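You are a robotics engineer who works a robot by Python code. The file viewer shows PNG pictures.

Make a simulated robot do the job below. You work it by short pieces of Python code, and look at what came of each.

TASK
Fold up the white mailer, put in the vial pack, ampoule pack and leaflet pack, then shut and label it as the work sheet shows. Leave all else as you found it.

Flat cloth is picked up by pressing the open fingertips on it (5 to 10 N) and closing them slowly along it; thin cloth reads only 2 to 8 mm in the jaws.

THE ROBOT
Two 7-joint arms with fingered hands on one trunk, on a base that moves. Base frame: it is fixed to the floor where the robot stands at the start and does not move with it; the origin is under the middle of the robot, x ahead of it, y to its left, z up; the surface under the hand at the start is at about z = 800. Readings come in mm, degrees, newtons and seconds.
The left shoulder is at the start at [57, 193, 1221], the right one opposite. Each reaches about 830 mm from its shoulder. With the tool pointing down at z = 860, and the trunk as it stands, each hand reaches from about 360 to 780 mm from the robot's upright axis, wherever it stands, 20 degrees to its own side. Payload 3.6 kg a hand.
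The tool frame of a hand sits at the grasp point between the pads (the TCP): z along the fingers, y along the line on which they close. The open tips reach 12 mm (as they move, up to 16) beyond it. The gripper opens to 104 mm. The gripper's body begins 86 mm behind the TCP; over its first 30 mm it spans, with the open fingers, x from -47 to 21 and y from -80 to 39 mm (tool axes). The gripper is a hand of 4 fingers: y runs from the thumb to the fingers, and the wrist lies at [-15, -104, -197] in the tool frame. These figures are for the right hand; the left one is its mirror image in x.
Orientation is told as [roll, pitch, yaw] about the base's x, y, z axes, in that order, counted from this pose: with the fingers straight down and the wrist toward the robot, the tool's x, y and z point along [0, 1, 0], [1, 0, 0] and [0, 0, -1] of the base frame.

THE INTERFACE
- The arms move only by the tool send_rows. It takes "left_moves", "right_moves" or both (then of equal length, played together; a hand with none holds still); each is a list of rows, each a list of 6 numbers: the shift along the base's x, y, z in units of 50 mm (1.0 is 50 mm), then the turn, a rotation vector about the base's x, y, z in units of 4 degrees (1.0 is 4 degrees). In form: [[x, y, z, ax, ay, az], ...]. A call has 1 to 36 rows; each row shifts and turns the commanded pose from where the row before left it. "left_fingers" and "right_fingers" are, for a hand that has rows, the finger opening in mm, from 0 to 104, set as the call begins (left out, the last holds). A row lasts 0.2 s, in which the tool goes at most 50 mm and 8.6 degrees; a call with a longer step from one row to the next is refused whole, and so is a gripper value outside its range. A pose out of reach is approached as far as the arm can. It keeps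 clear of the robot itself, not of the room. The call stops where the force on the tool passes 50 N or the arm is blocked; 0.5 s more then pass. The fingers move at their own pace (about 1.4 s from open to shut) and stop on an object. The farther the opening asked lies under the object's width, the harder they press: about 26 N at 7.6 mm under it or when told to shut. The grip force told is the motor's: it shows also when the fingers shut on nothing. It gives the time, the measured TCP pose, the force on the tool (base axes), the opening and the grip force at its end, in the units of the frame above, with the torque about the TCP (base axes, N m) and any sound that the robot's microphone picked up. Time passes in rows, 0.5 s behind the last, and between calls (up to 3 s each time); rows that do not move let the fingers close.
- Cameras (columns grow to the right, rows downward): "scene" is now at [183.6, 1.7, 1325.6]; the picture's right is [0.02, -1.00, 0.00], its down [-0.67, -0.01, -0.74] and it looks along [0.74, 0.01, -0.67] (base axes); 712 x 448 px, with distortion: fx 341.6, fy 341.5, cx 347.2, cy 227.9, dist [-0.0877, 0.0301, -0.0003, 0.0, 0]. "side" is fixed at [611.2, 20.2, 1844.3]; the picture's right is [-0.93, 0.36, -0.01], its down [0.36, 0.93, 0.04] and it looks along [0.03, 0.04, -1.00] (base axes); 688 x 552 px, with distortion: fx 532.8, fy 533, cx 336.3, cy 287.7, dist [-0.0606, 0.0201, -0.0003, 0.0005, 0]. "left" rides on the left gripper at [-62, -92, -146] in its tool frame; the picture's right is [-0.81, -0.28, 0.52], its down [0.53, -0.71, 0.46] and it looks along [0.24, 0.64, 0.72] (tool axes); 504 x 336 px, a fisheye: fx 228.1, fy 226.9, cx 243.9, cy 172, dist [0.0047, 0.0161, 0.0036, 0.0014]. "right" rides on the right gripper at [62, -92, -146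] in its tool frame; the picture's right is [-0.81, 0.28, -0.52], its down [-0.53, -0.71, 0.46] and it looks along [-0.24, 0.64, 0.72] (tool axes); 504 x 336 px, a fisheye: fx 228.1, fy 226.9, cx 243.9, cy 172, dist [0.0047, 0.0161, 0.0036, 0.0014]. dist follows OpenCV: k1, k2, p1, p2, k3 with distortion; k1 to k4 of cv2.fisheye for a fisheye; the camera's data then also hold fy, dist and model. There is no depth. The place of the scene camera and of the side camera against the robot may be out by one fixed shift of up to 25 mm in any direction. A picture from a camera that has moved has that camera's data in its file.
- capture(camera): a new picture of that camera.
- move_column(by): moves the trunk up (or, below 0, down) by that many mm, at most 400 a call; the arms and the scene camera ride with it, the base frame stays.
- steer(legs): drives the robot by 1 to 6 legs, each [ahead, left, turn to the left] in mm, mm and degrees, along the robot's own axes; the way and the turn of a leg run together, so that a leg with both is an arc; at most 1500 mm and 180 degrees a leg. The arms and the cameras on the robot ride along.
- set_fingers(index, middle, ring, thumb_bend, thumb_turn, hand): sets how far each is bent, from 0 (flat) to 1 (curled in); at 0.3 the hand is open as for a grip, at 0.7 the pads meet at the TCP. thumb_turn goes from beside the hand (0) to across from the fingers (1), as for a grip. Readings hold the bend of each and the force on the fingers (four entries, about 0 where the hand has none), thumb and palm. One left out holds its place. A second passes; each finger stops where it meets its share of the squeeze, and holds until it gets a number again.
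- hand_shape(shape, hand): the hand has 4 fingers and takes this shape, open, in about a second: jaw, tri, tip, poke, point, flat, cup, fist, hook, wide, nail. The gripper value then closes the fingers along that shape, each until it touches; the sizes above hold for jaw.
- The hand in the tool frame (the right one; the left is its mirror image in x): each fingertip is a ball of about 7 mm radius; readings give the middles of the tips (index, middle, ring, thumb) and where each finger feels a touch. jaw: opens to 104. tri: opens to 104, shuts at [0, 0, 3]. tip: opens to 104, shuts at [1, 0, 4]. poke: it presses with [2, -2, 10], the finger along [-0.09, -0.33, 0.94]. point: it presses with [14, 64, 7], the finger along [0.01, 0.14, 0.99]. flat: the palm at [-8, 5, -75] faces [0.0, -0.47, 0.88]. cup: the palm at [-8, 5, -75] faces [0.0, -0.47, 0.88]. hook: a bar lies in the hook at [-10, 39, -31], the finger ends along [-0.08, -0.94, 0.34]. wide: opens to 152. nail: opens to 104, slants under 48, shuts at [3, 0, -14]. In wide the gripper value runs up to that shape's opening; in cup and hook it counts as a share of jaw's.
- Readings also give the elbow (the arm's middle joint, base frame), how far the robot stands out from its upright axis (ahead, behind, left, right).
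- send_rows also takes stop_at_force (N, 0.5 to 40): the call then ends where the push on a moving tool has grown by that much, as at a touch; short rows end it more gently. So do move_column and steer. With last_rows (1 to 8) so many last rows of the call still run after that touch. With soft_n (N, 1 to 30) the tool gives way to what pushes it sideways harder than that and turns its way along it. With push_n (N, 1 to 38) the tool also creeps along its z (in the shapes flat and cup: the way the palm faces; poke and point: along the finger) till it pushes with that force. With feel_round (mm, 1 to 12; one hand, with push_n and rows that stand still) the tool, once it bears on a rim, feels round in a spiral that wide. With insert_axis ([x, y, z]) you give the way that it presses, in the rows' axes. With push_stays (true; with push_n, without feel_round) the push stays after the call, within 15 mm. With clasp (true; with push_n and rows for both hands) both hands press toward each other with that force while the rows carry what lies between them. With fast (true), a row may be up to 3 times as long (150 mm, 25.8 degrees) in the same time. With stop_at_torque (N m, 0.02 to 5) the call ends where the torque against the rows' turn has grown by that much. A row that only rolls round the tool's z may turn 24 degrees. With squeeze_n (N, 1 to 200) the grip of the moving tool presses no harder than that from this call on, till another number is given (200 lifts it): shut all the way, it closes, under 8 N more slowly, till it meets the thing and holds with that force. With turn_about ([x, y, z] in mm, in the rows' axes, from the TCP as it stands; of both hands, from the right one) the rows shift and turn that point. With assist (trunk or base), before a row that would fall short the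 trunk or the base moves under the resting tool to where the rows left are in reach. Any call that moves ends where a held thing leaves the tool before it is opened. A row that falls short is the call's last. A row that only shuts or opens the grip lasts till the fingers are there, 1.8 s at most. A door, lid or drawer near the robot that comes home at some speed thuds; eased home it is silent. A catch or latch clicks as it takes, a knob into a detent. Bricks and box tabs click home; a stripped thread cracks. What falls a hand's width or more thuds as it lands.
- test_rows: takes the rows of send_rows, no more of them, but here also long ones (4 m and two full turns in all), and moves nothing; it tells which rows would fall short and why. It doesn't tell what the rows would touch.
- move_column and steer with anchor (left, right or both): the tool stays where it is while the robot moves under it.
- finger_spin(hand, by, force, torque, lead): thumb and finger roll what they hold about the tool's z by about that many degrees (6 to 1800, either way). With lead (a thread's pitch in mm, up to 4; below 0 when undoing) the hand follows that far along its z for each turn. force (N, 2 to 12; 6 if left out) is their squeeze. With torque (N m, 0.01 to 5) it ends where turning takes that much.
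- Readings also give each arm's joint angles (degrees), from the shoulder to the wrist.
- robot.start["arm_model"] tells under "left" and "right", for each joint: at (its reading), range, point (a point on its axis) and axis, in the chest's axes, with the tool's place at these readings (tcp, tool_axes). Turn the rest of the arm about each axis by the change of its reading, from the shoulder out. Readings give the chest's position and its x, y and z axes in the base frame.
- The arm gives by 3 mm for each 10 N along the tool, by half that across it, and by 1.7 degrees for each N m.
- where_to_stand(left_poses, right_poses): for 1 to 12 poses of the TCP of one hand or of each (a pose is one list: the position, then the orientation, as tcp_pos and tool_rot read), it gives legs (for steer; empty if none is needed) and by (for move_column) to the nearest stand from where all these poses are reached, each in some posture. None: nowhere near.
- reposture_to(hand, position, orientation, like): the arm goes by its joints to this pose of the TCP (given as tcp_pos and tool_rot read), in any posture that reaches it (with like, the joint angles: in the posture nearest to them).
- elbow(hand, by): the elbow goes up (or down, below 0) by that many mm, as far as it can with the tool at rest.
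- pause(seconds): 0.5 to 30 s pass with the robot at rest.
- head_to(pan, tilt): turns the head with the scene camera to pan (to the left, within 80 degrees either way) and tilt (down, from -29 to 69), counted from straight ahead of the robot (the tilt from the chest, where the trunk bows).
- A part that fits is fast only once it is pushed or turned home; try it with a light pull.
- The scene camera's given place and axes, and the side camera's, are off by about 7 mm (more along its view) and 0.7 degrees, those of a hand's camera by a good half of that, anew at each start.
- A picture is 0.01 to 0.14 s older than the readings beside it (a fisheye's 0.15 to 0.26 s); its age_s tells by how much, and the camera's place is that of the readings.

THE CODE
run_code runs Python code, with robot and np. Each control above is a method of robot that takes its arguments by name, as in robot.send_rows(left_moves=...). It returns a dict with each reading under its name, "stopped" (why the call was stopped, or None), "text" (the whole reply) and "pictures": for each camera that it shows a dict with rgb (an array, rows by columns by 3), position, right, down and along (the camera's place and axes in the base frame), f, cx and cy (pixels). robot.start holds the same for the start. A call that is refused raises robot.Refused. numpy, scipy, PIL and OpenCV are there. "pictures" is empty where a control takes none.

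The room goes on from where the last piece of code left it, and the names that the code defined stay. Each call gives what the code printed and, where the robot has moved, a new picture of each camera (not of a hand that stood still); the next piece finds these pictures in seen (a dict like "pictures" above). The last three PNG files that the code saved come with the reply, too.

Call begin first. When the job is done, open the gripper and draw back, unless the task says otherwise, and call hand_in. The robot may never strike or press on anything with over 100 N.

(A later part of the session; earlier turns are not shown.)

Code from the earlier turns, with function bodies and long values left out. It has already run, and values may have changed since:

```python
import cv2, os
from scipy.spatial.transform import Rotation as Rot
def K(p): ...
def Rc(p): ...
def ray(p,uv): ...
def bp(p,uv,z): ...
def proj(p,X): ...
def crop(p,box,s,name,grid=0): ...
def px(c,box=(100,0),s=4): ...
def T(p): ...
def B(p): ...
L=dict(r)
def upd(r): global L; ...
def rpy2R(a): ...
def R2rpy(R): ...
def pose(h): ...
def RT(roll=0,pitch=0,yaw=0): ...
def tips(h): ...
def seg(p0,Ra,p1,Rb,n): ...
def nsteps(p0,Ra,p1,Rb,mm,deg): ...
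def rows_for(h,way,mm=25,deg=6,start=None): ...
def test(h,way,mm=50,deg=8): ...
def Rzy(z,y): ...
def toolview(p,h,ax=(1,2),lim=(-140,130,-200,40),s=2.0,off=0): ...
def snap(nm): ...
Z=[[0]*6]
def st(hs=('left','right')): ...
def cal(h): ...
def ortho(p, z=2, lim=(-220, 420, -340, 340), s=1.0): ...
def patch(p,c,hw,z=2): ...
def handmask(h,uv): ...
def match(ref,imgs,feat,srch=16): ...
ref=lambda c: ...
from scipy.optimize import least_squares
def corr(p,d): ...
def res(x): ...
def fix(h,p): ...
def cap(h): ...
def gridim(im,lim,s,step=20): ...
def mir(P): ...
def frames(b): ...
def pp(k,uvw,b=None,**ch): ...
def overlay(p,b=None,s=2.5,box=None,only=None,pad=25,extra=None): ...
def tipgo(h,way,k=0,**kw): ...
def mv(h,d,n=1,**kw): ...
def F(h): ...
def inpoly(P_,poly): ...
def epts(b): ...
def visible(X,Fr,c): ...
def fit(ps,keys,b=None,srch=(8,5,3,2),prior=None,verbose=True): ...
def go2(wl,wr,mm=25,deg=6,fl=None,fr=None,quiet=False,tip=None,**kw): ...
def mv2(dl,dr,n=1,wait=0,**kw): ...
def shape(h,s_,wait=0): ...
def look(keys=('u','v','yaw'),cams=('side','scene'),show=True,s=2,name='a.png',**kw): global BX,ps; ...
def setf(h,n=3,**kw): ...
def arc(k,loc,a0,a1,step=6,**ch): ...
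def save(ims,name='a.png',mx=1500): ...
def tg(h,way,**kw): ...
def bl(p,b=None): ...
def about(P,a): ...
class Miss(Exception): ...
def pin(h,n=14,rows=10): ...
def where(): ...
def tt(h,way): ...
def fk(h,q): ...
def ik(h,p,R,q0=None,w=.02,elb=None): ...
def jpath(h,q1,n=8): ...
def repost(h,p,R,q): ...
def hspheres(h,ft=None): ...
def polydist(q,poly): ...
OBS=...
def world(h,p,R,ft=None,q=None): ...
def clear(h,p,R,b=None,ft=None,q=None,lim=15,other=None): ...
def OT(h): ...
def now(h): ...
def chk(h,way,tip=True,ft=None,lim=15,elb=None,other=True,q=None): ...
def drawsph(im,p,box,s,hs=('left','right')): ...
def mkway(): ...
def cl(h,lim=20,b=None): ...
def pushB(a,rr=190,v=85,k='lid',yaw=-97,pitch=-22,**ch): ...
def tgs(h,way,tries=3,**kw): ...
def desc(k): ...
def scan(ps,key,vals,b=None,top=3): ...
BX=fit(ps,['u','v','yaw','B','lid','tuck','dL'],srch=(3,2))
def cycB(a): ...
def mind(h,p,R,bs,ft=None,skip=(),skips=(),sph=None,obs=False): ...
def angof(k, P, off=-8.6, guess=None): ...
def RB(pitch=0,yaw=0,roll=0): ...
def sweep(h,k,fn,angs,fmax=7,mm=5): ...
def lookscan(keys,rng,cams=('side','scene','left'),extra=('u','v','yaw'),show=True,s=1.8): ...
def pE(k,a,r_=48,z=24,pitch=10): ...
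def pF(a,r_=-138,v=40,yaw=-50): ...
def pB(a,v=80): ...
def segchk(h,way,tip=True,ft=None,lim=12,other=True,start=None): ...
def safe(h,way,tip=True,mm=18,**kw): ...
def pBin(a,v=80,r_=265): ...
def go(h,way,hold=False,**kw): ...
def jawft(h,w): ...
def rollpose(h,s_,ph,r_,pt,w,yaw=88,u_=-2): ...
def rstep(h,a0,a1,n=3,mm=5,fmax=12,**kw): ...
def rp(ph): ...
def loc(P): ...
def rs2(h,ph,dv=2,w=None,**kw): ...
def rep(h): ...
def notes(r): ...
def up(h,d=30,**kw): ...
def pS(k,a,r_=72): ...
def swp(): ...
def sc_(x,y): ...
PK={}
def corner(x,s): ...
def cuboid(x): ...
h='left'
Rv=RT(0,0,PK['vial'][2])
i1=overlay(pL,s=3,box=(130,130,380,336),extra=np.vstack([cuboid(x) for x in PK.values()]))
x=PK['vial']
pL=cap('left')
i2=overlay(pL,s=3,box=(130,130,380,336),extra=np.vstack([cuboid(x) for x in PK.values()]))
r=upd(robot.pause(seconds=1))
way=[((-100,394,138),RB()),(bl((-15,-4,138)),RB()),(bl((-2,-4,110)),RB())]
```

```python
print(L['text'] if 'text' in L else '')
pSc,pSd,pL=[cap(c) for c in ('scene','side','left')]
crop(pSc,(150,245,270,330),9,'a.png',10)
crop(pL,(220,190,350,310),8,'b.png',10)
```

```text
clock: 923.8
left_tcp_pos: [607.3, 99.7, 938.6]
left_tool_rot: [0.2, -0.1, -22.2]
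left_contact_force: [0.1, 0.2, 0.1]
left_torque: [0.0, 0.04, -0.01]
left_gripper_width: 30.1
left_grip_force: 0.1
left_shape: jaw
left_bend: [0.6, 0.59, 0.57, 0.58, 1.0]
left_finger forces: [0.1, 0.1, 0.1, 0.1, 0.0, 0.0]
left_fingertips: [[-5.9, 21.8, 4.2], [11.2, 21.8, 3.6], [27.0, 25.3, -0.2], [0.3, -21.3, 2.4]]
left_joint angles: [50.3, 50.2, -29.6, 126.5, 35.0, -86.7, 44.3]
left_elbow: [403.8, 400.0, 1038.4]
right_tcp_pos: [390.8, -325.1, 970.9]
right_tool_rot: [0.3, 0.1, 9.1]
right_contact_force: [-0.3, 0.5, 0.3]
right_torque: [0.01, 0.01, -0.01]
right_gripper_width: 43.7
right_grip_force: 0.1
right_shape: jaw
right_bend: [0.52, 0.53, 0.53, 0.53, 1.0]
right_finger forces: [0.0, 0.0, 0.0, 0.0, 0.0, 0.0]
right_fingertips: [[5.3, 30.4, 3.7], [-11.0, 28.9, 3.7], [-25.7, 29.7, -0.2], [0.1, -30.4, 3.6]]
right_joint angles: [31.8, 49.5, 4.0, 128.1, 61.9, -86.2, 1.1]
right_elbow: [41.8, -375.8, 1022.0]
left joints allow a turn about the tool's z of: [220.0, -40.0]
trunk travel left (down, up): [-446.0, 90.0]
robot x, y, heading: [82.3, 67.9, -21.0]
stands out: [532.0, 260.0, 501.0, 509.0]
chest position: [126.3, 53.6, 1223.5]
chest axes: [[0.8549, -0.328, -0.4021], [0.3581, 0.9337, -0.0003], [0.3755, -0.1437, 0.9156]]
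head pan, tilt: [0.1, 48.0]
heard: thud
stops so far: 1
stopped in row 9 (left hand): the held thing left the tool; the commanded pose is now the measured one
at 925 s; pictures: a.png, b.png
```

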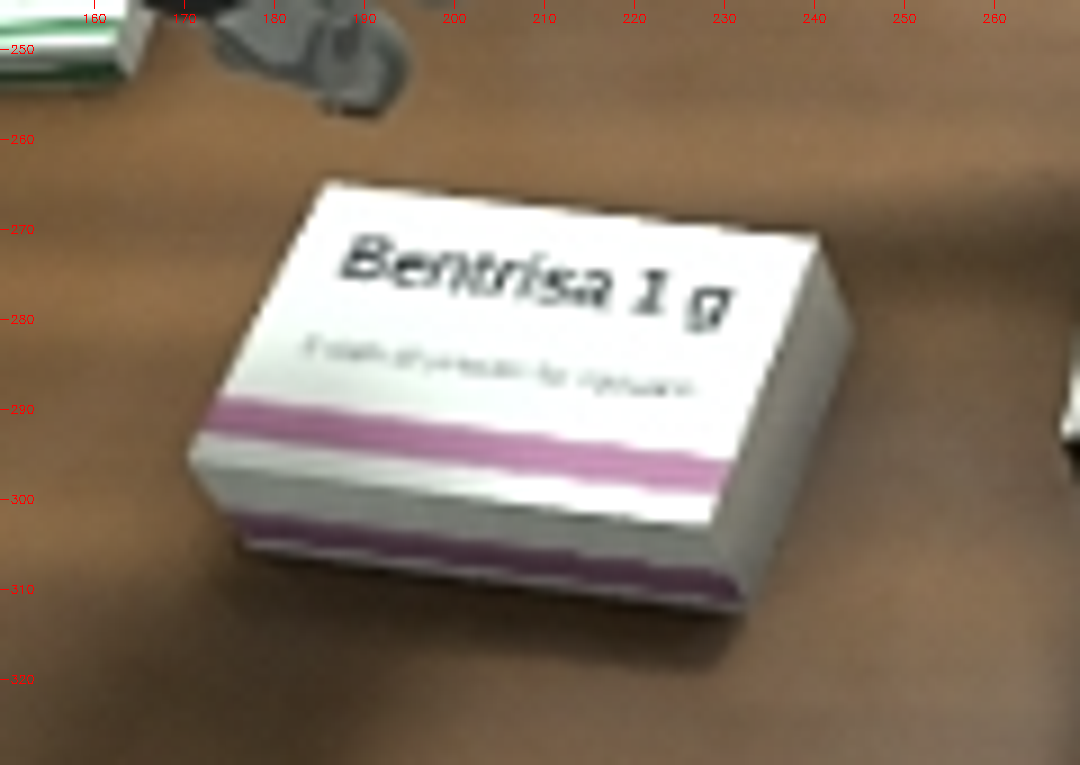

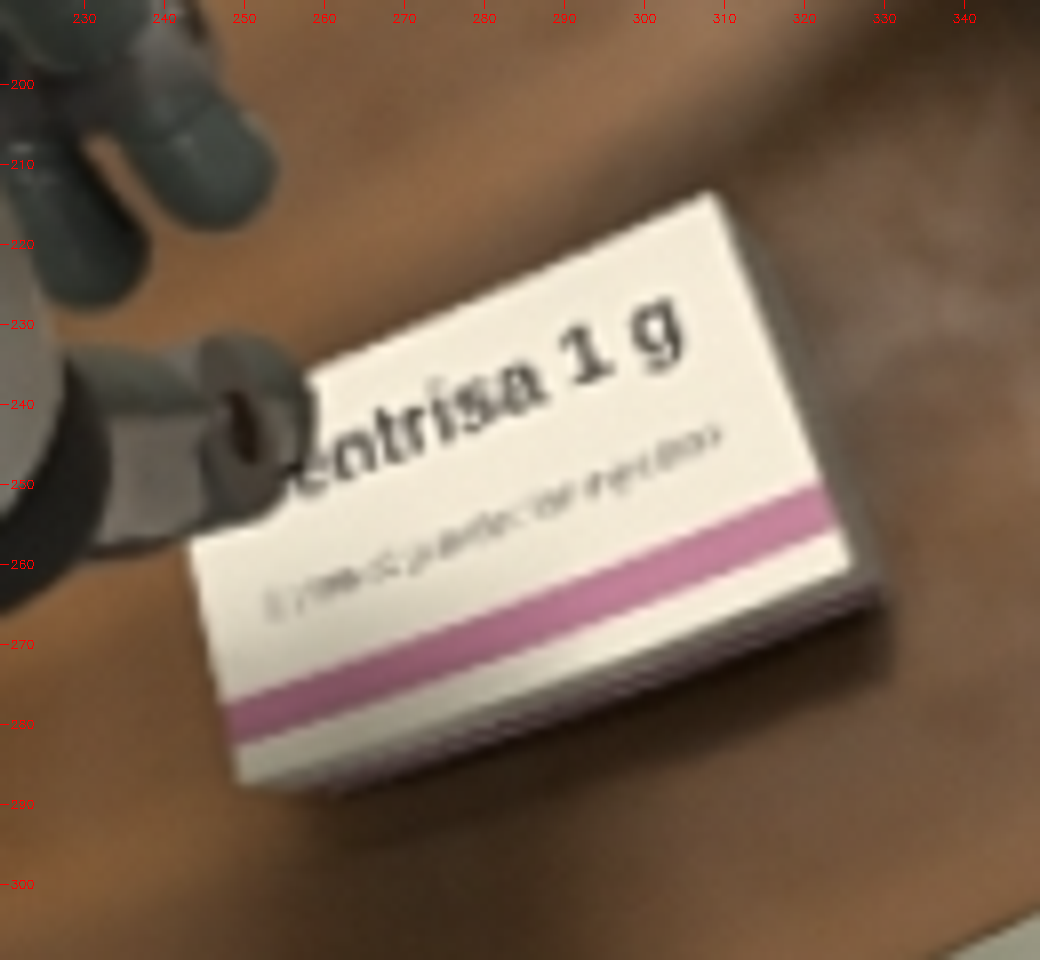

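```python
def cpx(o,s): return lambda x,y:(o[0]+x/s-.5,o[1]+y/s-.5)
a=cpx((150,245),9); b=cpx((220,190),8)
ob=[(pSc,(1,1,1),a(327,181)),(pSc,(1,-1,1),a(820,236)),(pSc,(-1,-1,1),a(711,524)),(pSc,(-1,1,1),a(188,457)),(pSc,(1,-1,0),a(855,328)),(pSc,(-1,-1,0),a(745,614)),(pSc,(-1,1,0),a(243,549)),
(pL,(1,-1,1),b(712,191)),(pL,(-1,-1,1),b(852,569)),(pL,(-1,1,1),b(238,782))]
f=lambda x:np.concatenate([proj(p,B(corner([*x,*PK['vial'][3:]],s)[None]))[0]-uv for p,s,uv in ob])
s=least_squares(f,[-100,350,-5]); print(s.x,s.fun.round(1)); PK['vial'][:3]=s.x
x=PK['vial']; Rv=RT(0,0,x[2])
c=np.array([x[0],x[1],0])-Rv@np.array([4,-1,0])
go(h,[(c+[0,0,70],Rv)],mm=18,f=84,quiet=True); upd(robot.pause(seconds=.5))
go(h,[(c+[0,0,30],Rv)],mm=10,quiet=True)
go(h,[(c+[0,0,15],Rv)],mm=4,stop_at_force=4); print(tips(h))
r=upd(robot.send_rows(left_moves=Z*6,left_fingers=0,squeeze_n=200)); notes(r); st(h); print(L['left_fingertips'],L['left_touch'],L['left_grip_force'])
seq=[cap('left')]
mv(h,(0,0,8),2); seq.append(cap('left')); st(h)
for i in range(3):
    r=upd(robot.pause(seconds=2)); notes(r); seq.append(cap('left')); st(h); print(L['left_fingertips'],L['left_touch'],L['left_mean force'])
def cr(p,box,s): return cv2.resize(p['rgb'][box[1]:box[3],box[0]:box[2]],None,fx=s,fy=s,interpolation=cv2.INTER_CUBIC)
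save([cr(p,(220,130,340,300),3) for p in seq],'a.png',mx=1900)
```

```text
[-98.3 350.5  -6.7] [ 0.4  0.   0.2  0.1 -0.   0.2  0.1  0.2  0.5 -0.1  1.2 -0.4  1.1 -0.6
 -0.6  0.5 -0.6  0.6 -0.7  1. ]
left p [-97.8 348.1  14.2] rpy [-0.2 -0.4 -6.6] F [ 0.   0.2 -0.1] w 85.4 ff [0.1, 0.1, 0.0, 0.0, 0.0, 0.1] j [37, 49, -33, 114, 27, -63, 37] elb [-440.  539.  212.] out [497.0, 509.0]
[[ -49.8  337.1   10.4]
 [ -47.8  353.3   10. ]
 [ -45.3  369.7   14.6]
 [-147.4  353.8   11.4]]
left p [-97.8 348.1  14.1] rpy [-0.2 -0.2 -6.6] F [-0.2  0.2 -0.1] w 49.3 ff [14.0, 8.4, 3.3, 0.0, 25.6, 0.1] j [37, 49, -33, 113, 27, -62, 37] elb [-440.  539.  212.] out [497.0, 509.0]
[[-5.5, 33.5, 4.1], [11.8, 34.0, 4.3], [26.5, 32.8, 0.6], [-2.1, -35.4, 2.5]] [[-5.2, 30.0, 3.3], [10.6, 28.6, 4.3], [26.9, 27.3, 0.0], [-1.3, -31.8, 2.7]] 25.9
left p [-97.9 348.1  23.1] rpy [-0.1 -0.4 -6.5] F [ 0.4 -0.4 -1.1] w 49.2 ff [13.9, 8.5, 3.5, 0.1, 26.2, 0.1] j [38, 50, -33, 114, 28, -64, 37] elb [-439.  542.  212.] out [499.0, 509.0]
left p [-98.  347.6  23.6] rpy [-0.1 -0.4 -6.5] F [ 0.6 -0.2 -0.1] w 48.9 ff [13.7, 8.5, 3.3, 0.0, 25.8, 0.1] j [38, 50, -33, 115, 28, -64, 37] elb [-439.  542.  212.] out [499.0, 509.0]
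[[-6.4, 33.5, 3.9], [11.0, 33.8, 4.5], [27.7, 34.4, 0.7], [-0.6, -36.7, 3.1]] [[-6.0, 29.4, 4.0], [10.3, 29.4, 4.5], [28.0, 29.4, -0.4], [-0.3, -31.9, 2.6]] [-0.17, 0.0, -0.87]
left p [-98.  347.6  23.6] rpy [-0.1 -0.4 -6.5] F [ 0.5  0.7 -0.1] w 48.9 ff [13.7, 8.5, 3.4, 0.1, 25.6, 0.1] j [38, 50, -33, 115, 28, -64, 37] elb [-439.  542.  212.] out [499.0, 509.0]
[[-5.7, 34.2, 3.8], [11.0, 33.8, 4.5], [27.7, 34.4, 0.7], [-0.6, -36.7, 3.1]] [[-6.2, 29.3, 4.2], [11.1, 28.9, 5.3], [27.8, 29.3, 0.0], [0.3, -31.4, 2.8]] [-0.01, -0.04, -0.8]
left p [-98.  347.7  23.6] rpy [-0.1 -0.4 -6.5] F [-0.5 -0.5 -1.1] w 48.5 ff [14.1, 8.2, 3.3, 0.1, 25.8, 0.1] j [38, 50, -33, 115, 28, -64, 37] elb [-439.  542.  212.] out [499.0, 509.0]
[[-5.7, 34.2, 3.8], [10.8, 32.9, 3.6], [28.3, 32.6, -0.5], [-2.5, -35.6, 3.0]] [[-5.9, 30.8, 4.3], [10.7, 29.3, 3.9], [27.7, 28.4, 0.3], [-1.6, -32.9, 3.3]] [-0.14, -0.02, -0.65]
at 938 s; pictures: scene, left, side, a.png
```

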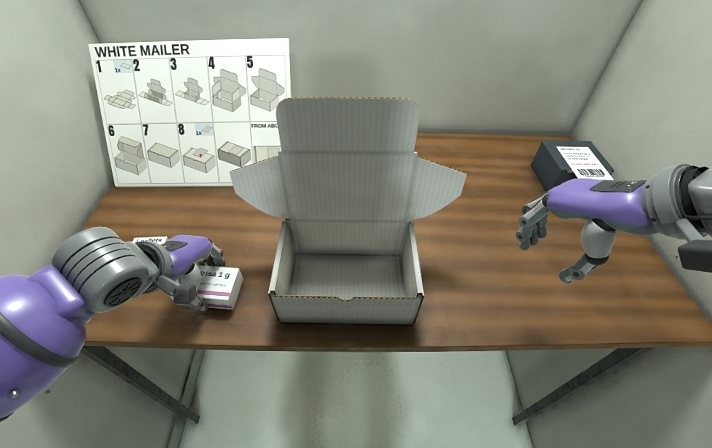

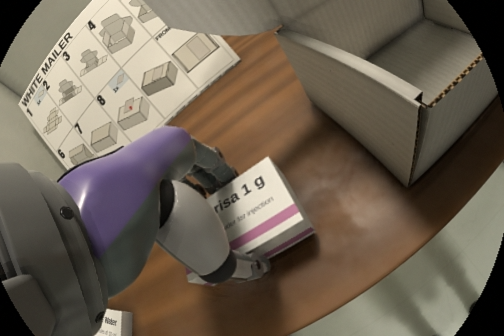

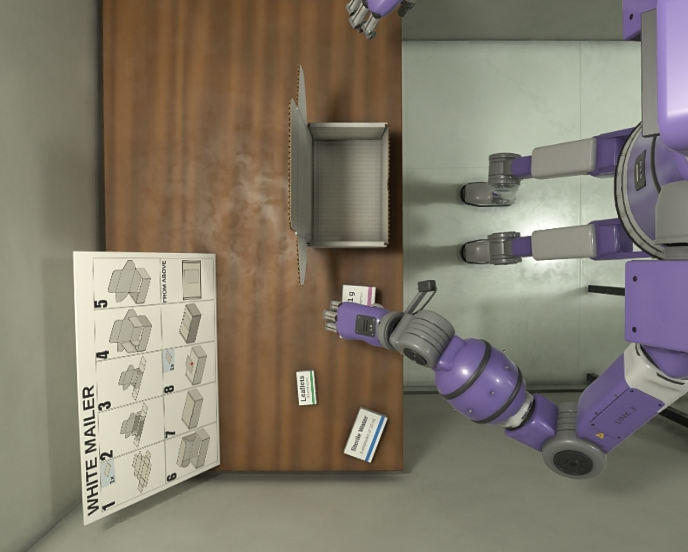

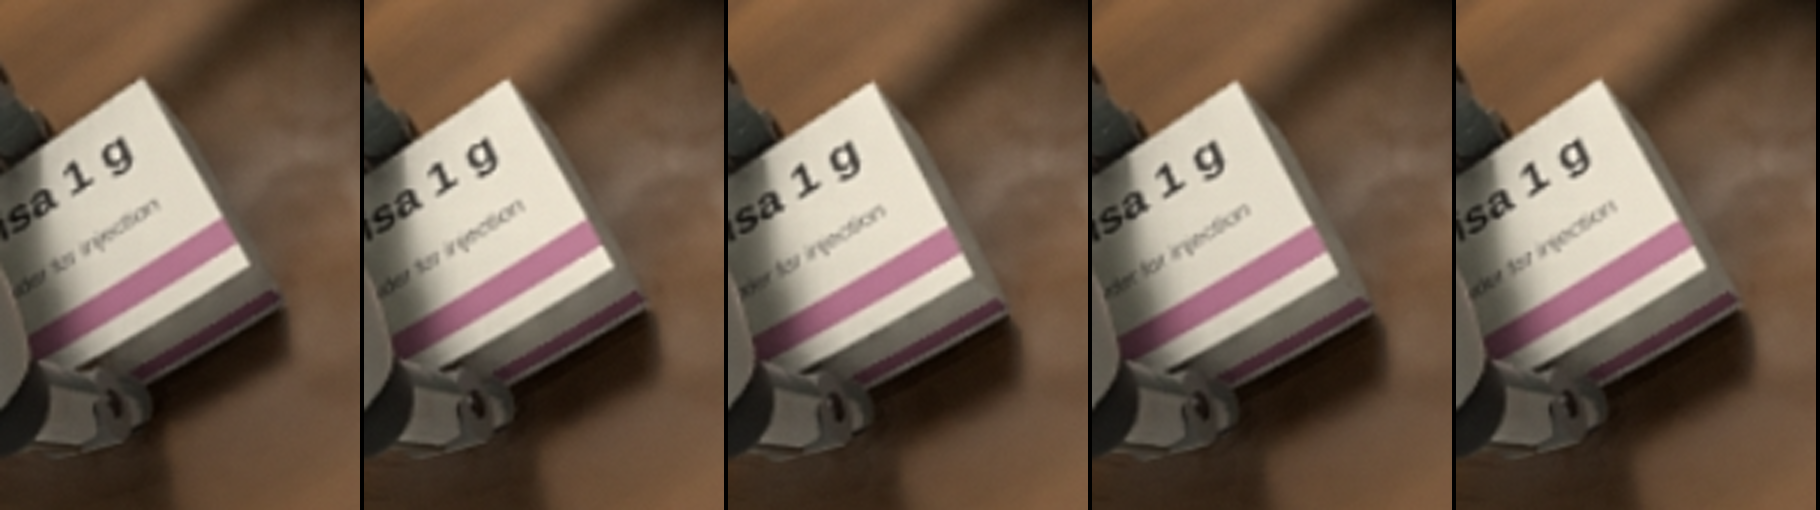

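```python
print(clear(h,bl((-4,-4,17)),RB(),ft=jawft(h,72),lim=25))
p0=pose(h)[0]
way=[((-98,340,60),RB()),((-98,330,120),RB()),(bl((-14,-4,120)),RB()),(bl((-4,-4,95)),RB()),(bl((-4,-4,32)),RB())]
assert segchk(h,way,tip=False,lim=10)
go(h,way,mm=14,deg=3,hold=True)
r=mv(h,(0,0,-20),10,stop_at_force=3); st(h); print(loc(pose(h)[0]),r['stopped'])
```

```text
base:midT=4 B:mid2=5 table:midT=8 F:thT=15 lid:mid1=21
left p [-84.4 112.7  32.5] rpy [ 0.2  0.1 -0.9] F [ 0.1 -0.2 -0.9] w 48.1 ff [13.7, 8.4, 4.1, 0.1, 26.2, 0.0] j [56, 15, -57, 104, 5, -88, 57] elb [-334.  374.  164.] out [314.0, 509.0]
  >> stopped in row 10 (left hand): the force on the tool changed by as much as was asked; the commanded pose now lies on the row's line, as far along as the tool got
left p [-85.5 112.5  16.8] rpy [ 0.1  0.  -0.9] F [0.1 0.  0.9] w 48.4 ff [14.0, 8.3, 3.1, 0.0, 25.6, 0.0] j [55, 15, -57, 102, 3, -86, 57] elb [-339.  369.  158.] out [315.0, 509.0]
STOPPED stopped in row 10 (left hand): the force on the tool changed by as much as was asked; the commanded pose now lies on the row's line, as far along as the tool got
[-3.8 -4.3 14.8] stopped in row 10 (left hand): the force on the tool changed by as much as was asked; the commanded pose now lies on the row's line, as far along as the tool got
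at 948 s; pictures: scene, left, side
```

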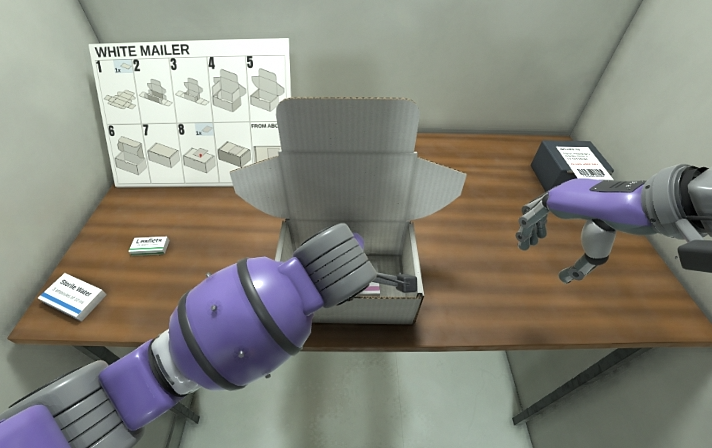

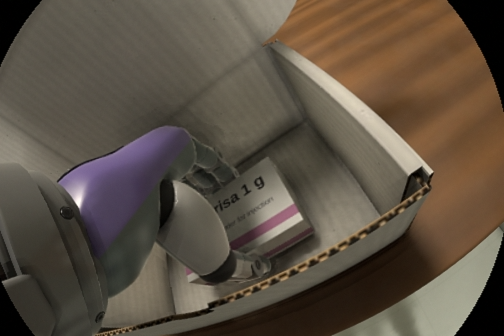

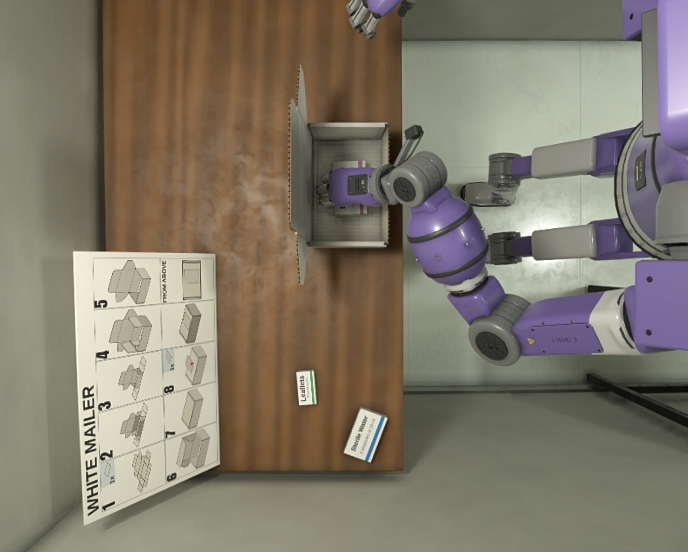

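```python
r=upd(robot.send_rows(left_moves=Z*4,left_fingers=74)); notes(r); st(h)
go(h,[(bl((-4,-4,60)),RB()),(bl((-14,-4,125)),RB())],mm=10,deg=3)
go(h,[((-110,340,135),RB())],mm=25)
look(keys=('u','v','yaw'),cams=('side','scene'),s=3)
print(BX['u'],BX['v'],BX['yaw'])
x=PK['amp']; q=np.array(L['left_joint angles'])
for roll in (0,10,15,-10):
    R=RT(0,0,x[2])@Rot.from_euler('y',0,degrees=True).as_matrix()
    R=Rot.from_rotvec(np.radians(roll)*RT(0,0,x[2])[:,1]).as_matrix()@RT(0,0,x[2])
    p=np.array([x[0],x[1],13.]); q1,e=ik(h,p,R,q)
    print(roll,(p+R@[15,-104,-197]).round(),q1.round(),fk(h,q1)[2][3].round(),round(e,1),clear(h,p,R,ft=jawft(h,70),q=q1,lim=60))
```

```text
left p [-85.5 112.5  16.6] rpy [ 0.1  0.1 -0.9] F [-0.5  0.   1. ] w 74.8 ff [0.0, 0.1, 0.1, 0.1, 0.0, 0.0] j [55, 15, -57, 102, 3, -86, 57] elb [-338.  368.  160.] out [314.0, 509.0]
left p [-95.9 113.2 127.6] rpy [ 0.1  0.1 -1. ] F [-0.5 -0.6  0. ] w 74.7 ff [0.0, 0.0, 0.1, 0.0, 0.0, 0.0] j [62, 13, -52, 114, 10, -105, 54] elb [-304.  360.  190.] out [307.0, 509.0]
left p [-109.8  341.5  134.5] rpy [ 0.1 -0.  -0.6] F [ 0.6  0.1 -0.7] w 74.7 ff [0.0, 0.0, 0.0, 0.0, 0.1, 0.0] j [45, 49, -25, 128, 34, -88, 43] elb [-409.  543.  228.] out [498.0, 509.0]
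{'u': -81.7, 'v': 116.6, 'yaw': -0.7} n 390 med 0.42
-81.65339672766872 116.59599102512935 -0.7027041574903551
0 [-207.  647.  210.] [ 25.  49.  10.  80.  71. -63. -40.] [-481.  555.  217.] 0.0 amp:thT=-8 table:midT=2 wallL:wrist=3 leaf:mid2=58
10 [-219.  615.  210.] [ 17.  57.   3.  89.  66. -48. -30.] [-504.  578.  247.] 0.0 amp:thT=-8 table:idxT=1 wallL:fore=33 leaf:mid2=57
15 [-225.  599.  207.] [ 27.  78. -30.  93.  63. -26.  -7.] [-484.  616.  336.] 0.0 amp:idx3=-8 table:idxT=1 wallL:elbow=22 leaf:mid2=56
-10 [-195.  679.  204.] [ 33.  47.  12.  69.  75. -73. -45.] [-452.  545.  213.] 0.0 wallL:wrist=-29 amp:thT=-8 table:midT=-0 leaf:mid2=59
at 955 s; pictures: scene, left, side, a.png
```

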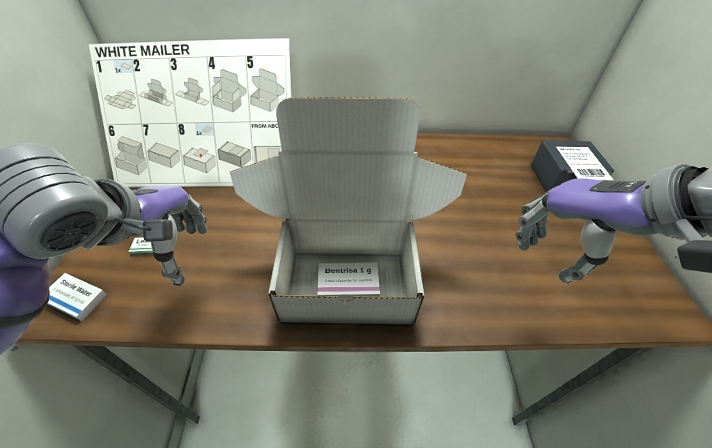

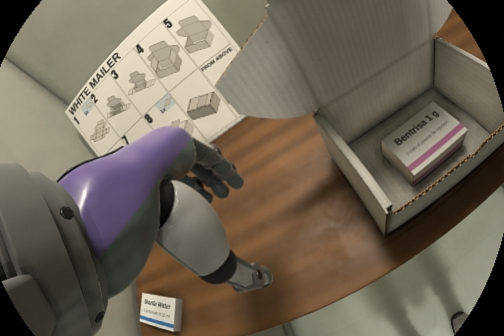

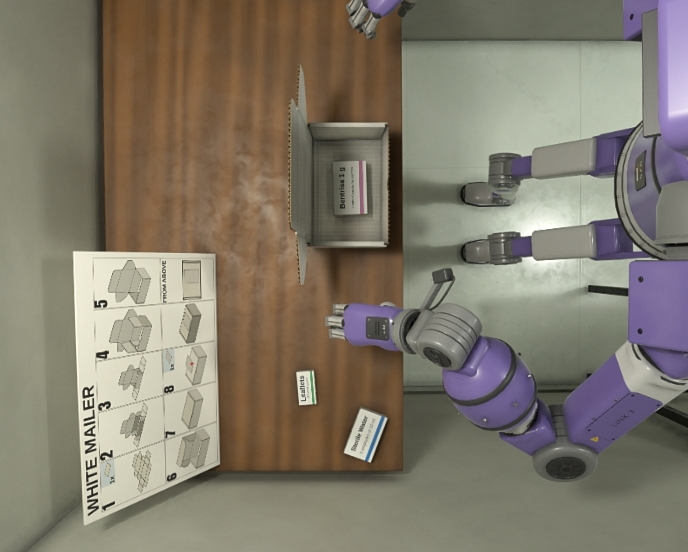

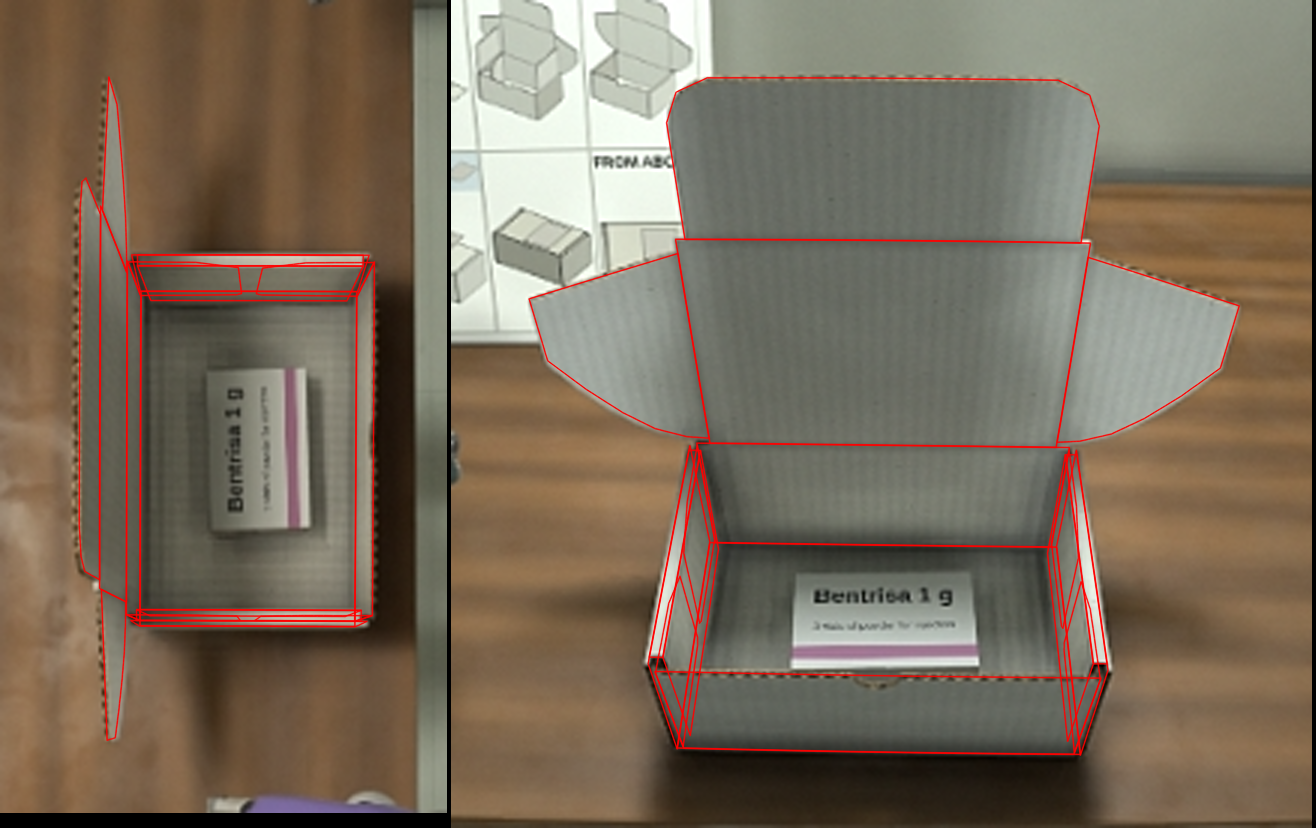

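```python
shape(h,'tri'); r=upd(robot.send_rows(left_moves=Z*3,left_fingers=78)); print(L['left_fingertips'])
x=PK['amp']
def Rroll(roll,yaw): return Rot.from_rotvec(np.radians(roll)*RT(0,0,yaw)[:,1]).as_matrix()@RT(0,0,yaw)
Ra=Rroll(7,x[2])
ca=np.array([x[0],x[1],0])-RT(0,0,x[2])@np.array([5,-1,0])
go(h,[((-112,470,110),Rroll(7,-10))],mm=20)
go(h,[((-114,540,85),Ra)],mm=12)
print(L['stands out'])
pL=cap('left'); save([overlay(pL,s=3,box=(130,130,380,336),extra=np.vstack([cuboid(PK[k]) for k in ('amp','leaf')]))],'a.png')
```

```text
[[-8.1, 45.7, 4.2], [9.4, 45.6, 3.4], [24.9, -7.4, -55.5], [0.2, -47.2, 2.7]]
left p [-111.9  469.5  110.9] rpy [ 6.8 -0.2 -9.7] F [-0.  -0.2 -0.8] w 77.1 ff [0.0, 0.1, 0.0, 0.1, 0.0, 0.0] j [28, 70, -13, 119, 48, -60, 24] elb [-480.  605.  307.] out [559.0, 509.0]
left p [-112.6  540.1   85. ] rpy [  6.7   0.1 -20.8] F [ 0.8 -0.2 -0.6] w 77.1 ff [0.1, 0.0, 0.0, 0.0, 0.0, 0.1] j [20, 79, -12, 104, 72, -41, -5] elb [-493.  616.  350.] out [562.0, 509.0]
[532.0, 260.0, 562.0, 509.0]
at 961 s; pictures: scene, left, side, a.png
```

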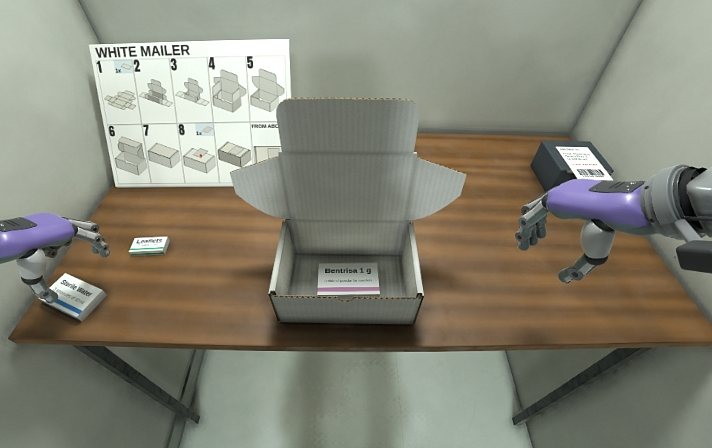

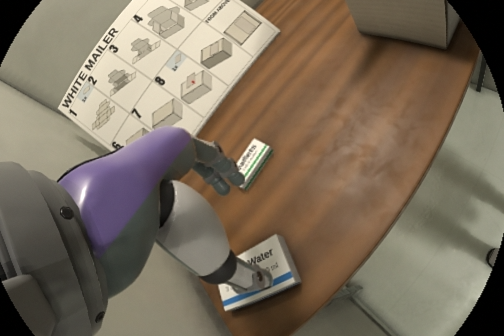

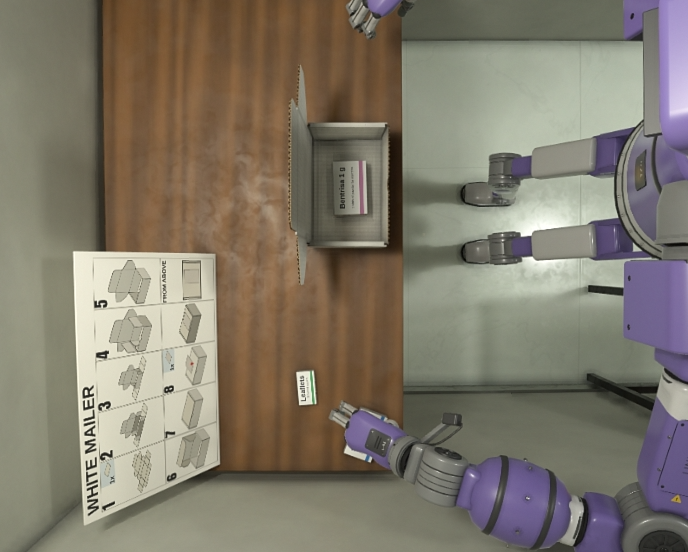

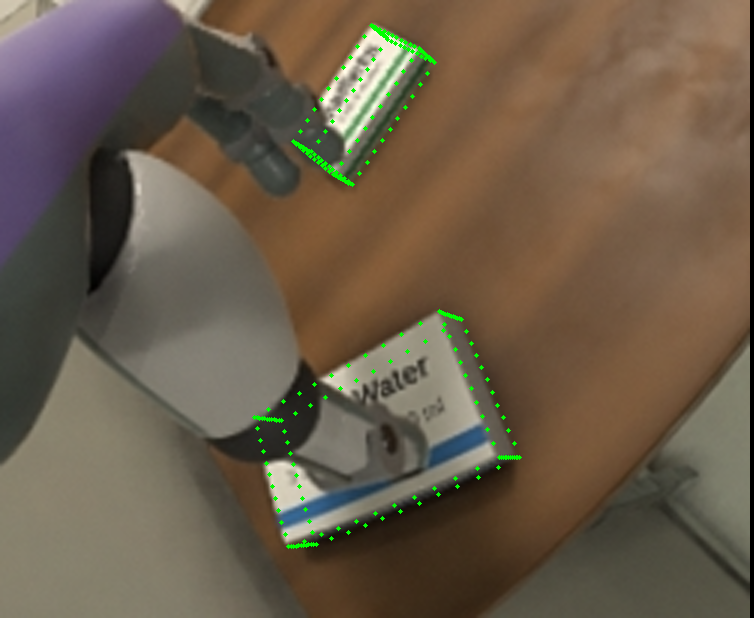

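```python
r=upd(robot.elbow(hand='left',by=-110)); notes(r); st(h)
go(h,[(ca+[0,-25,65],Ra)],mm=6,stop_at_force=5)
assert L['stands out'][2]<572
go(h,[(ca+[0,0,45],Ra)],mm=5,stop_at_force=5)
assert L['stands out'][2]<578
go(h,[(ca+[0,0,22],Ra)],mm=5,stop_at_force=4); print(tips(h))
pL=cap('left'); save([overlay(pL,s=3,box=(130,130,380,336),extra=np.vstack([cuboid(PK[k]) for k in ('amp','leaf')]))],'a.png')
```

```text
left p [-112.8  539.7   85. ] rpy [  7.    0.1 -20.8] F [-0.2 -0.1 -1.3] w 77.1 ff [0.0, 0.0, 0.0, 0.0, 0.0, 0.1] j [19, 55, 11, 104, 60, -65, -18] elb [-500.  574.  236.] out [527.0, 509.0]
left p [-116.6  564.7   65.3] rpy [  7.    0.2 -20.8] F [0.7 0.2 1.1] w 77.1 ff [0.0, 0.1, 0.1, 0.1, 0.0, 0.1] j [18, 54, 12, 99, 63, -62, -24] elb [-503.  572.  236.] out [539.0, 509.0]
left p [-115.3  591.9   43.3] rpy [  7.    0.1 -20.8] F [-0.1  0.9  0.1] w 77.1 ff [0.0, 0.0, 0.0, 0.1, 0.0, 0.0] j [19, 54, 11, 92, 66, -59, -31] elb [-502.  572.  235.] out [563.0, 509.0]
left p [-116.6  590.9   24. ] rpy [  7.1   0.1 -20.7] F [-0.1 -0.5 -0.8] w 77.1 ff [0.0, 0.0, 0.0, 0.0, 0.0, 0.1] j [19, 52, 9, 89, 65, -57, -33] elb [-499.  564.  228.] out [562.0, 509.0]
[[ -76.5  567.7   18.8]
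 [ -70.5  583.9   21.7]
 [-117.1  610.2   82.2]
 [-160.5  608.1   21.4]]
at 967 s; pictures: scene, left, side, a.png
```

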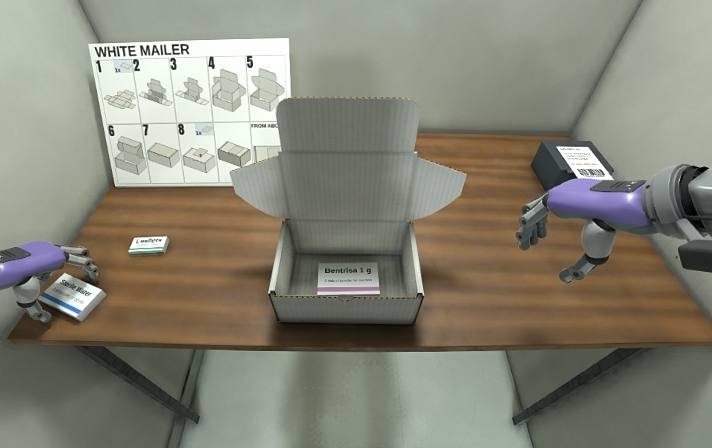

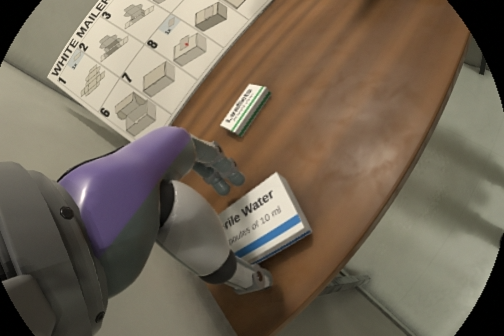

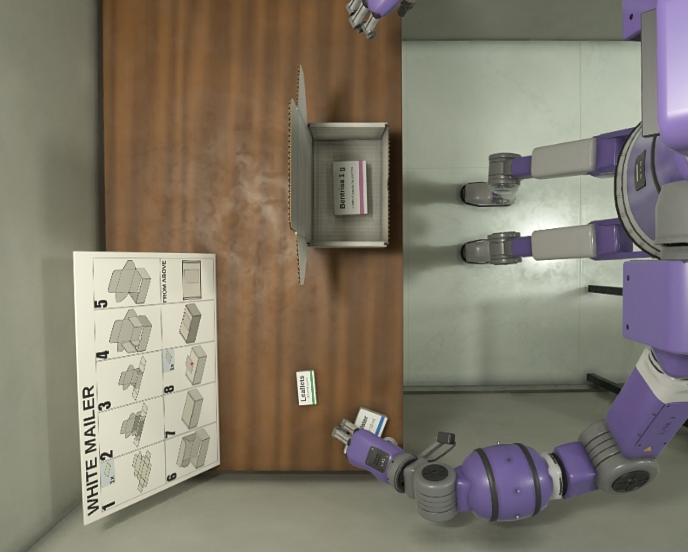

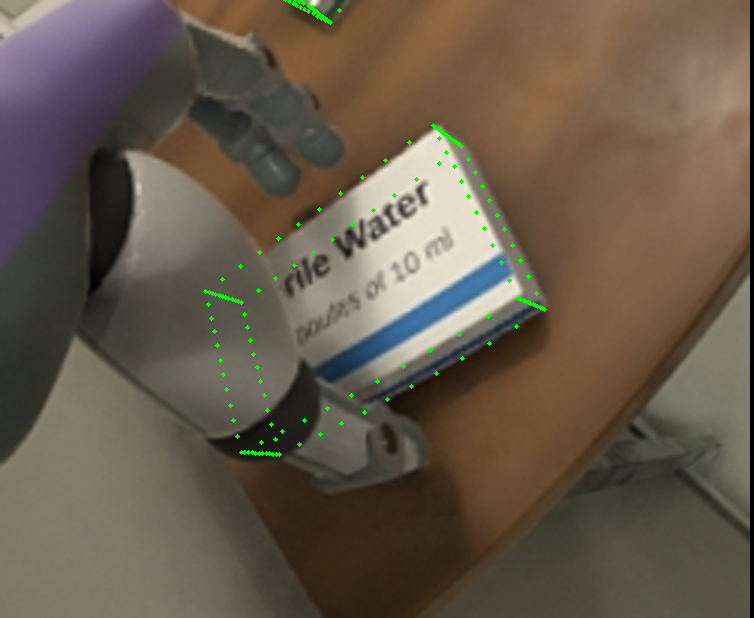

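```python
Ra=Rroll(5,x[2])
go(h,[(ca+[1,1,20],Ra)],mm=5,stop_at_force=4)
r=mv(h,(0,0,-12),8,stop_at_force=2.5); st(h); print(tips(h)[[0,1,3]])
if r['stopped']: mv(h,(0,0,.8),1)
r=upd(robot.send_rows(left_moves=Z*6,left_fingers=0)); notes(r); st(h); print(tips(h)[[0,1,3]],L['left_touch'],L['left_grip_force'])
Pg,Rg=pose(h)
seq=[cap('left')]
mv(h,(0,0,8),2); seq.append(cap('left')); st(h)
for i in range(2):
    r=upd(robot.pause(seconds=2.5)); notes(r); seq.append(cap('left')); st(h); print(L['left_fingertips'],L['left_touch'],L['left_mean force'])
save([cr(p,(220,130,340,300),3) for p in seq],'a.png',mx=1900)
```

```text
left p [-114.2  590.    18.5] rpy [  4.7  -0.3 -20.7] F [ 0.  -0.6  0.1] w 77.1 ff [0.0, 0.0, 0.0, 0.1, 0.0, 0.0] j [21, 52, 9, 86, 68, -58, -35] elb [-495.  562.  229.] out [572.0, 509.0]
  >> stopped in row 7 (left hand): the force on the tool changed by as much as was asked; the commanded pose now lies on the row's line, as far along as the tool got
left p [-114.5  591.7   11.3] rpy [  4.7  -0.3 -20.8] F [-0.7 -0.5  1.6] w 79.4 ff [1.7, 0.0, 0.0, 0.0, 0.0, 0.0] j [21, 51, 8, 85, 68, -57, -36] elb [-495.  561.  226.] out [572.0, 509.0]
STOPPED stopped in row 7 (left hand): the force on the tool changed by as much as was asked; the commanded pose now lies on the row's line, as far along as the tool got
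[[ -74.8  567.4    5.9]
 [ -68.5  584.5    8.9]
 [-158.5  608.9    8.4]]
left p [-114.2  591.2   12.7] rpy [  4.8  -0.3 -20.8] F [-0.1 -0.1  1.8] w 44.5 ff [15.0, 12.1, 0.0, 0.1, 25.2, 0.0] j [21, 51, 8, 85, 68, -57, -36] elb [-494.  558.  224.] out [572.0, 509.0]
[[ -87.8  572.6    7.3]
 [ -82.3  589.    10.1]
 [-144.8  603.3    9.5]] [[-9.0, 27.3, 4.8], [9.0, 26.3, 4.5], None, [0.0, -29.3, 2.4]] 25.3
left p [-113.4  591.6   19.4] rpy [  4.8  -0.2 -20.8] F [-0.2 -0.2  0.9] w 43.1 ff [13.2, 12.4, 0.0, 0.0, 25.8, 0.0] j [21, 52, 9, 86, 68, -58, -35] elb [-496.  563.  227.] out [572.0, 509.0]
left p [-113.3  591.5   19.6] rpy [  4.8  -0.2 -20.8] F [-0.2 -0.1 -1.3] w 43.1 ff [13.3, 12.3, 0.0, 0.0, 25.8, 0.0] j [21, 52, 9, 86, 68, -58, -35] elb [-498.  563.  228.] out [572.0, 509.0]
[[-9.3, 30.3, 4.1], [9.1, 30.6, 3.5], [24.8, -5.3, -65.1], [0.2, -33.9, 3.1]] [[-9.4, 26.5, 4.1], [9.3, 25.8, 3.1], None, [-0.3, -29.1, 3.3]] [-0.03, 0.08, -0.62]
left p [-113.3  591.6   19.6] rpy [  4.8  -0.2 -20.8] F [ 0.1 -0.1  0.1] w 42.8 ff [13.7, 12.1, 0.0, 0.0, 25.8, 0.0] j [21, 52, 9, 86, 68, -58, -35] elb [-498.  563.  228.] out [572.0, 509.0]
[[-9.3, 30.3, 4.1], [8.9, 30.9, 3.7], [24.8, -3.4, -65.9], [0.1, -32.5, 3.0]] [[-9.4, 25.5, 5.1], [7.7, 26.6, 3.8], None, [0.5, -28.8, 2.9]] [0.06, -0.05, -0.39]
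at 978 s; pictures: scene, left, side, a.png
```

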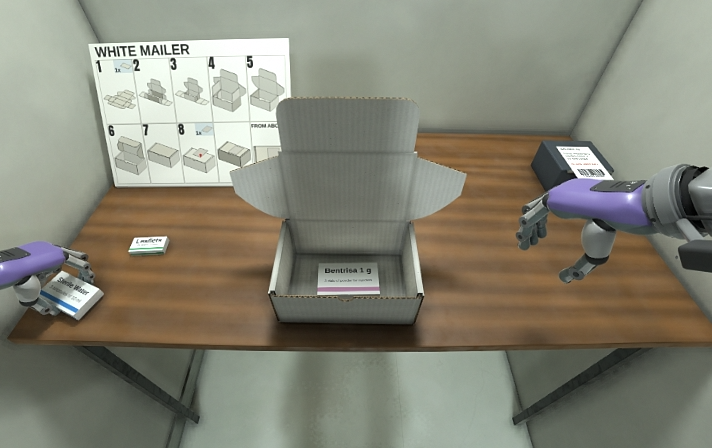

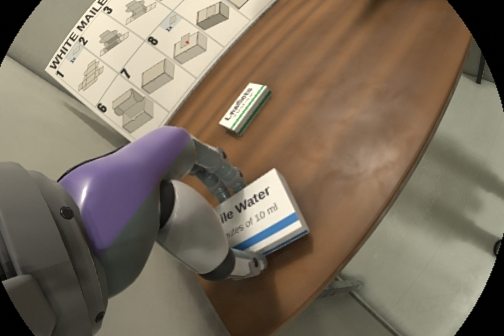

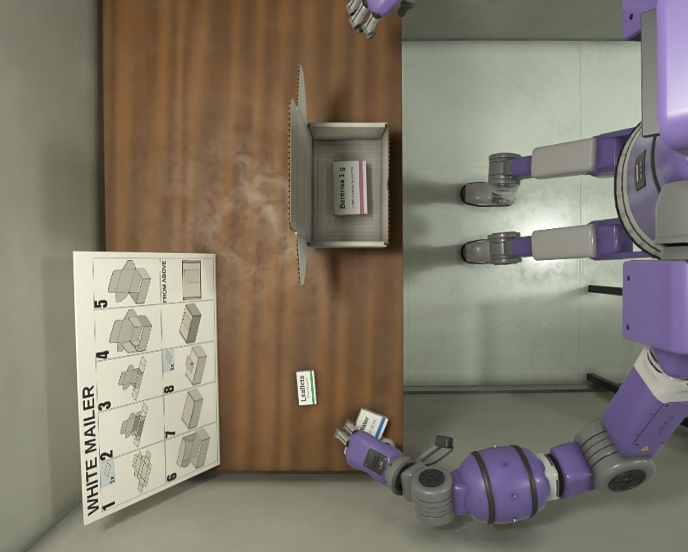

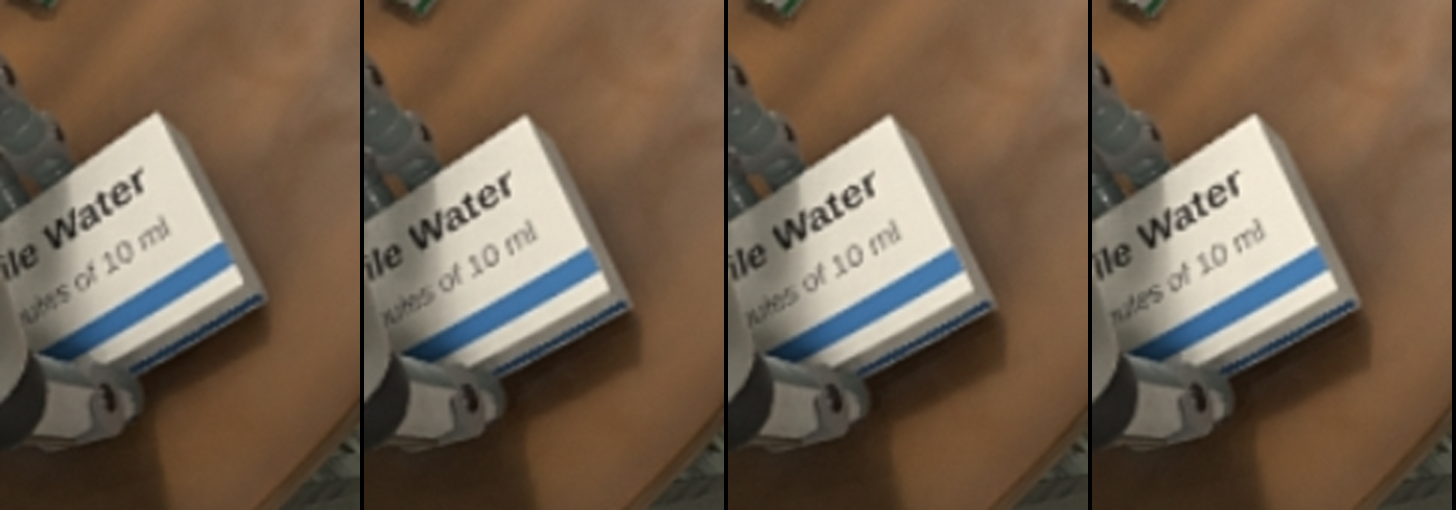

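```python
del OBS['amp']
Rp=Rroll(5,BX['yaw']+1)
way=[((-112,560,34),Ra),((-105,450,34),Rroll(5,-8)),((-98,340,50),Rp),((-98,325,116),Rp),(bl((-14,-5.5,116)),Rp),(bl((-4,-5.5,95)),Rp),(bl((-4,-5.5,60)),Rp)]
assert segchk(h,way,tip=False,lim=10)
go(h,way[:2],mm=14,deg=3,hold=True)
go(h,way[2:],mm=14,deg=3,hold=True)
r=mv(h,(0,0,-20),10,stop_at_force=2.5); st(h); print(loc(pose(h)[0]),r['stopped'])
```

```text
left p [-106.9  450.1   34.3] rpy [ 5.  0. -8.] F [-0.7 -0.4 -1. ] w 42.8 ff [14.0, 11.6, 0.0, 0.1, 25.8, 0.0] j [23, 41, -1, 112, 34, -68, 6] elb [-489.  517.  178.] out [470.0, 509.0]
left p [-84.8 111.7  62.2] rpy [ 5.1 -0.1 -0. ] F [ 0.5 -0.7 -0.8] w 42.1 ff [13.6, 12.0, 0.0, 0.1, 25.4, 0.0] j [58, 11, -55, 104, 1, -97, 53] elb [-327.  347.  165.] out [290.0, 509.0]
  >> stopped in row 10 (left hand): the force on the tool changed by as much as was asked; the commanded pose now lies on the row's line, as far along as the tool got
left p [-84.9 111.   49.3] rpy [ 5.  -0.3 -0. ] F [0.1 0.3 1.8] w 42.1 ff [13.3, 12.2, 0.0, 0.1, 25.5, 0.0] j [57, 11, -56, 103, 0, -95, 53] elb [-332.  351.  165.] out [291.0, 509.0]
STOPPED stopped in row 10 (left hand): the force on the tool changed by as much as was asked; the commanded pose now lies on the row's line, as far along as the tool got
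[-3.2 -5.6 47.3] stopped in row 10 (left hand): the force on the tool changed by as much as was asked; the commanded pose now lies on the row's line, as far along as the tool got
at 991 s; pictures: scene, left, side
```

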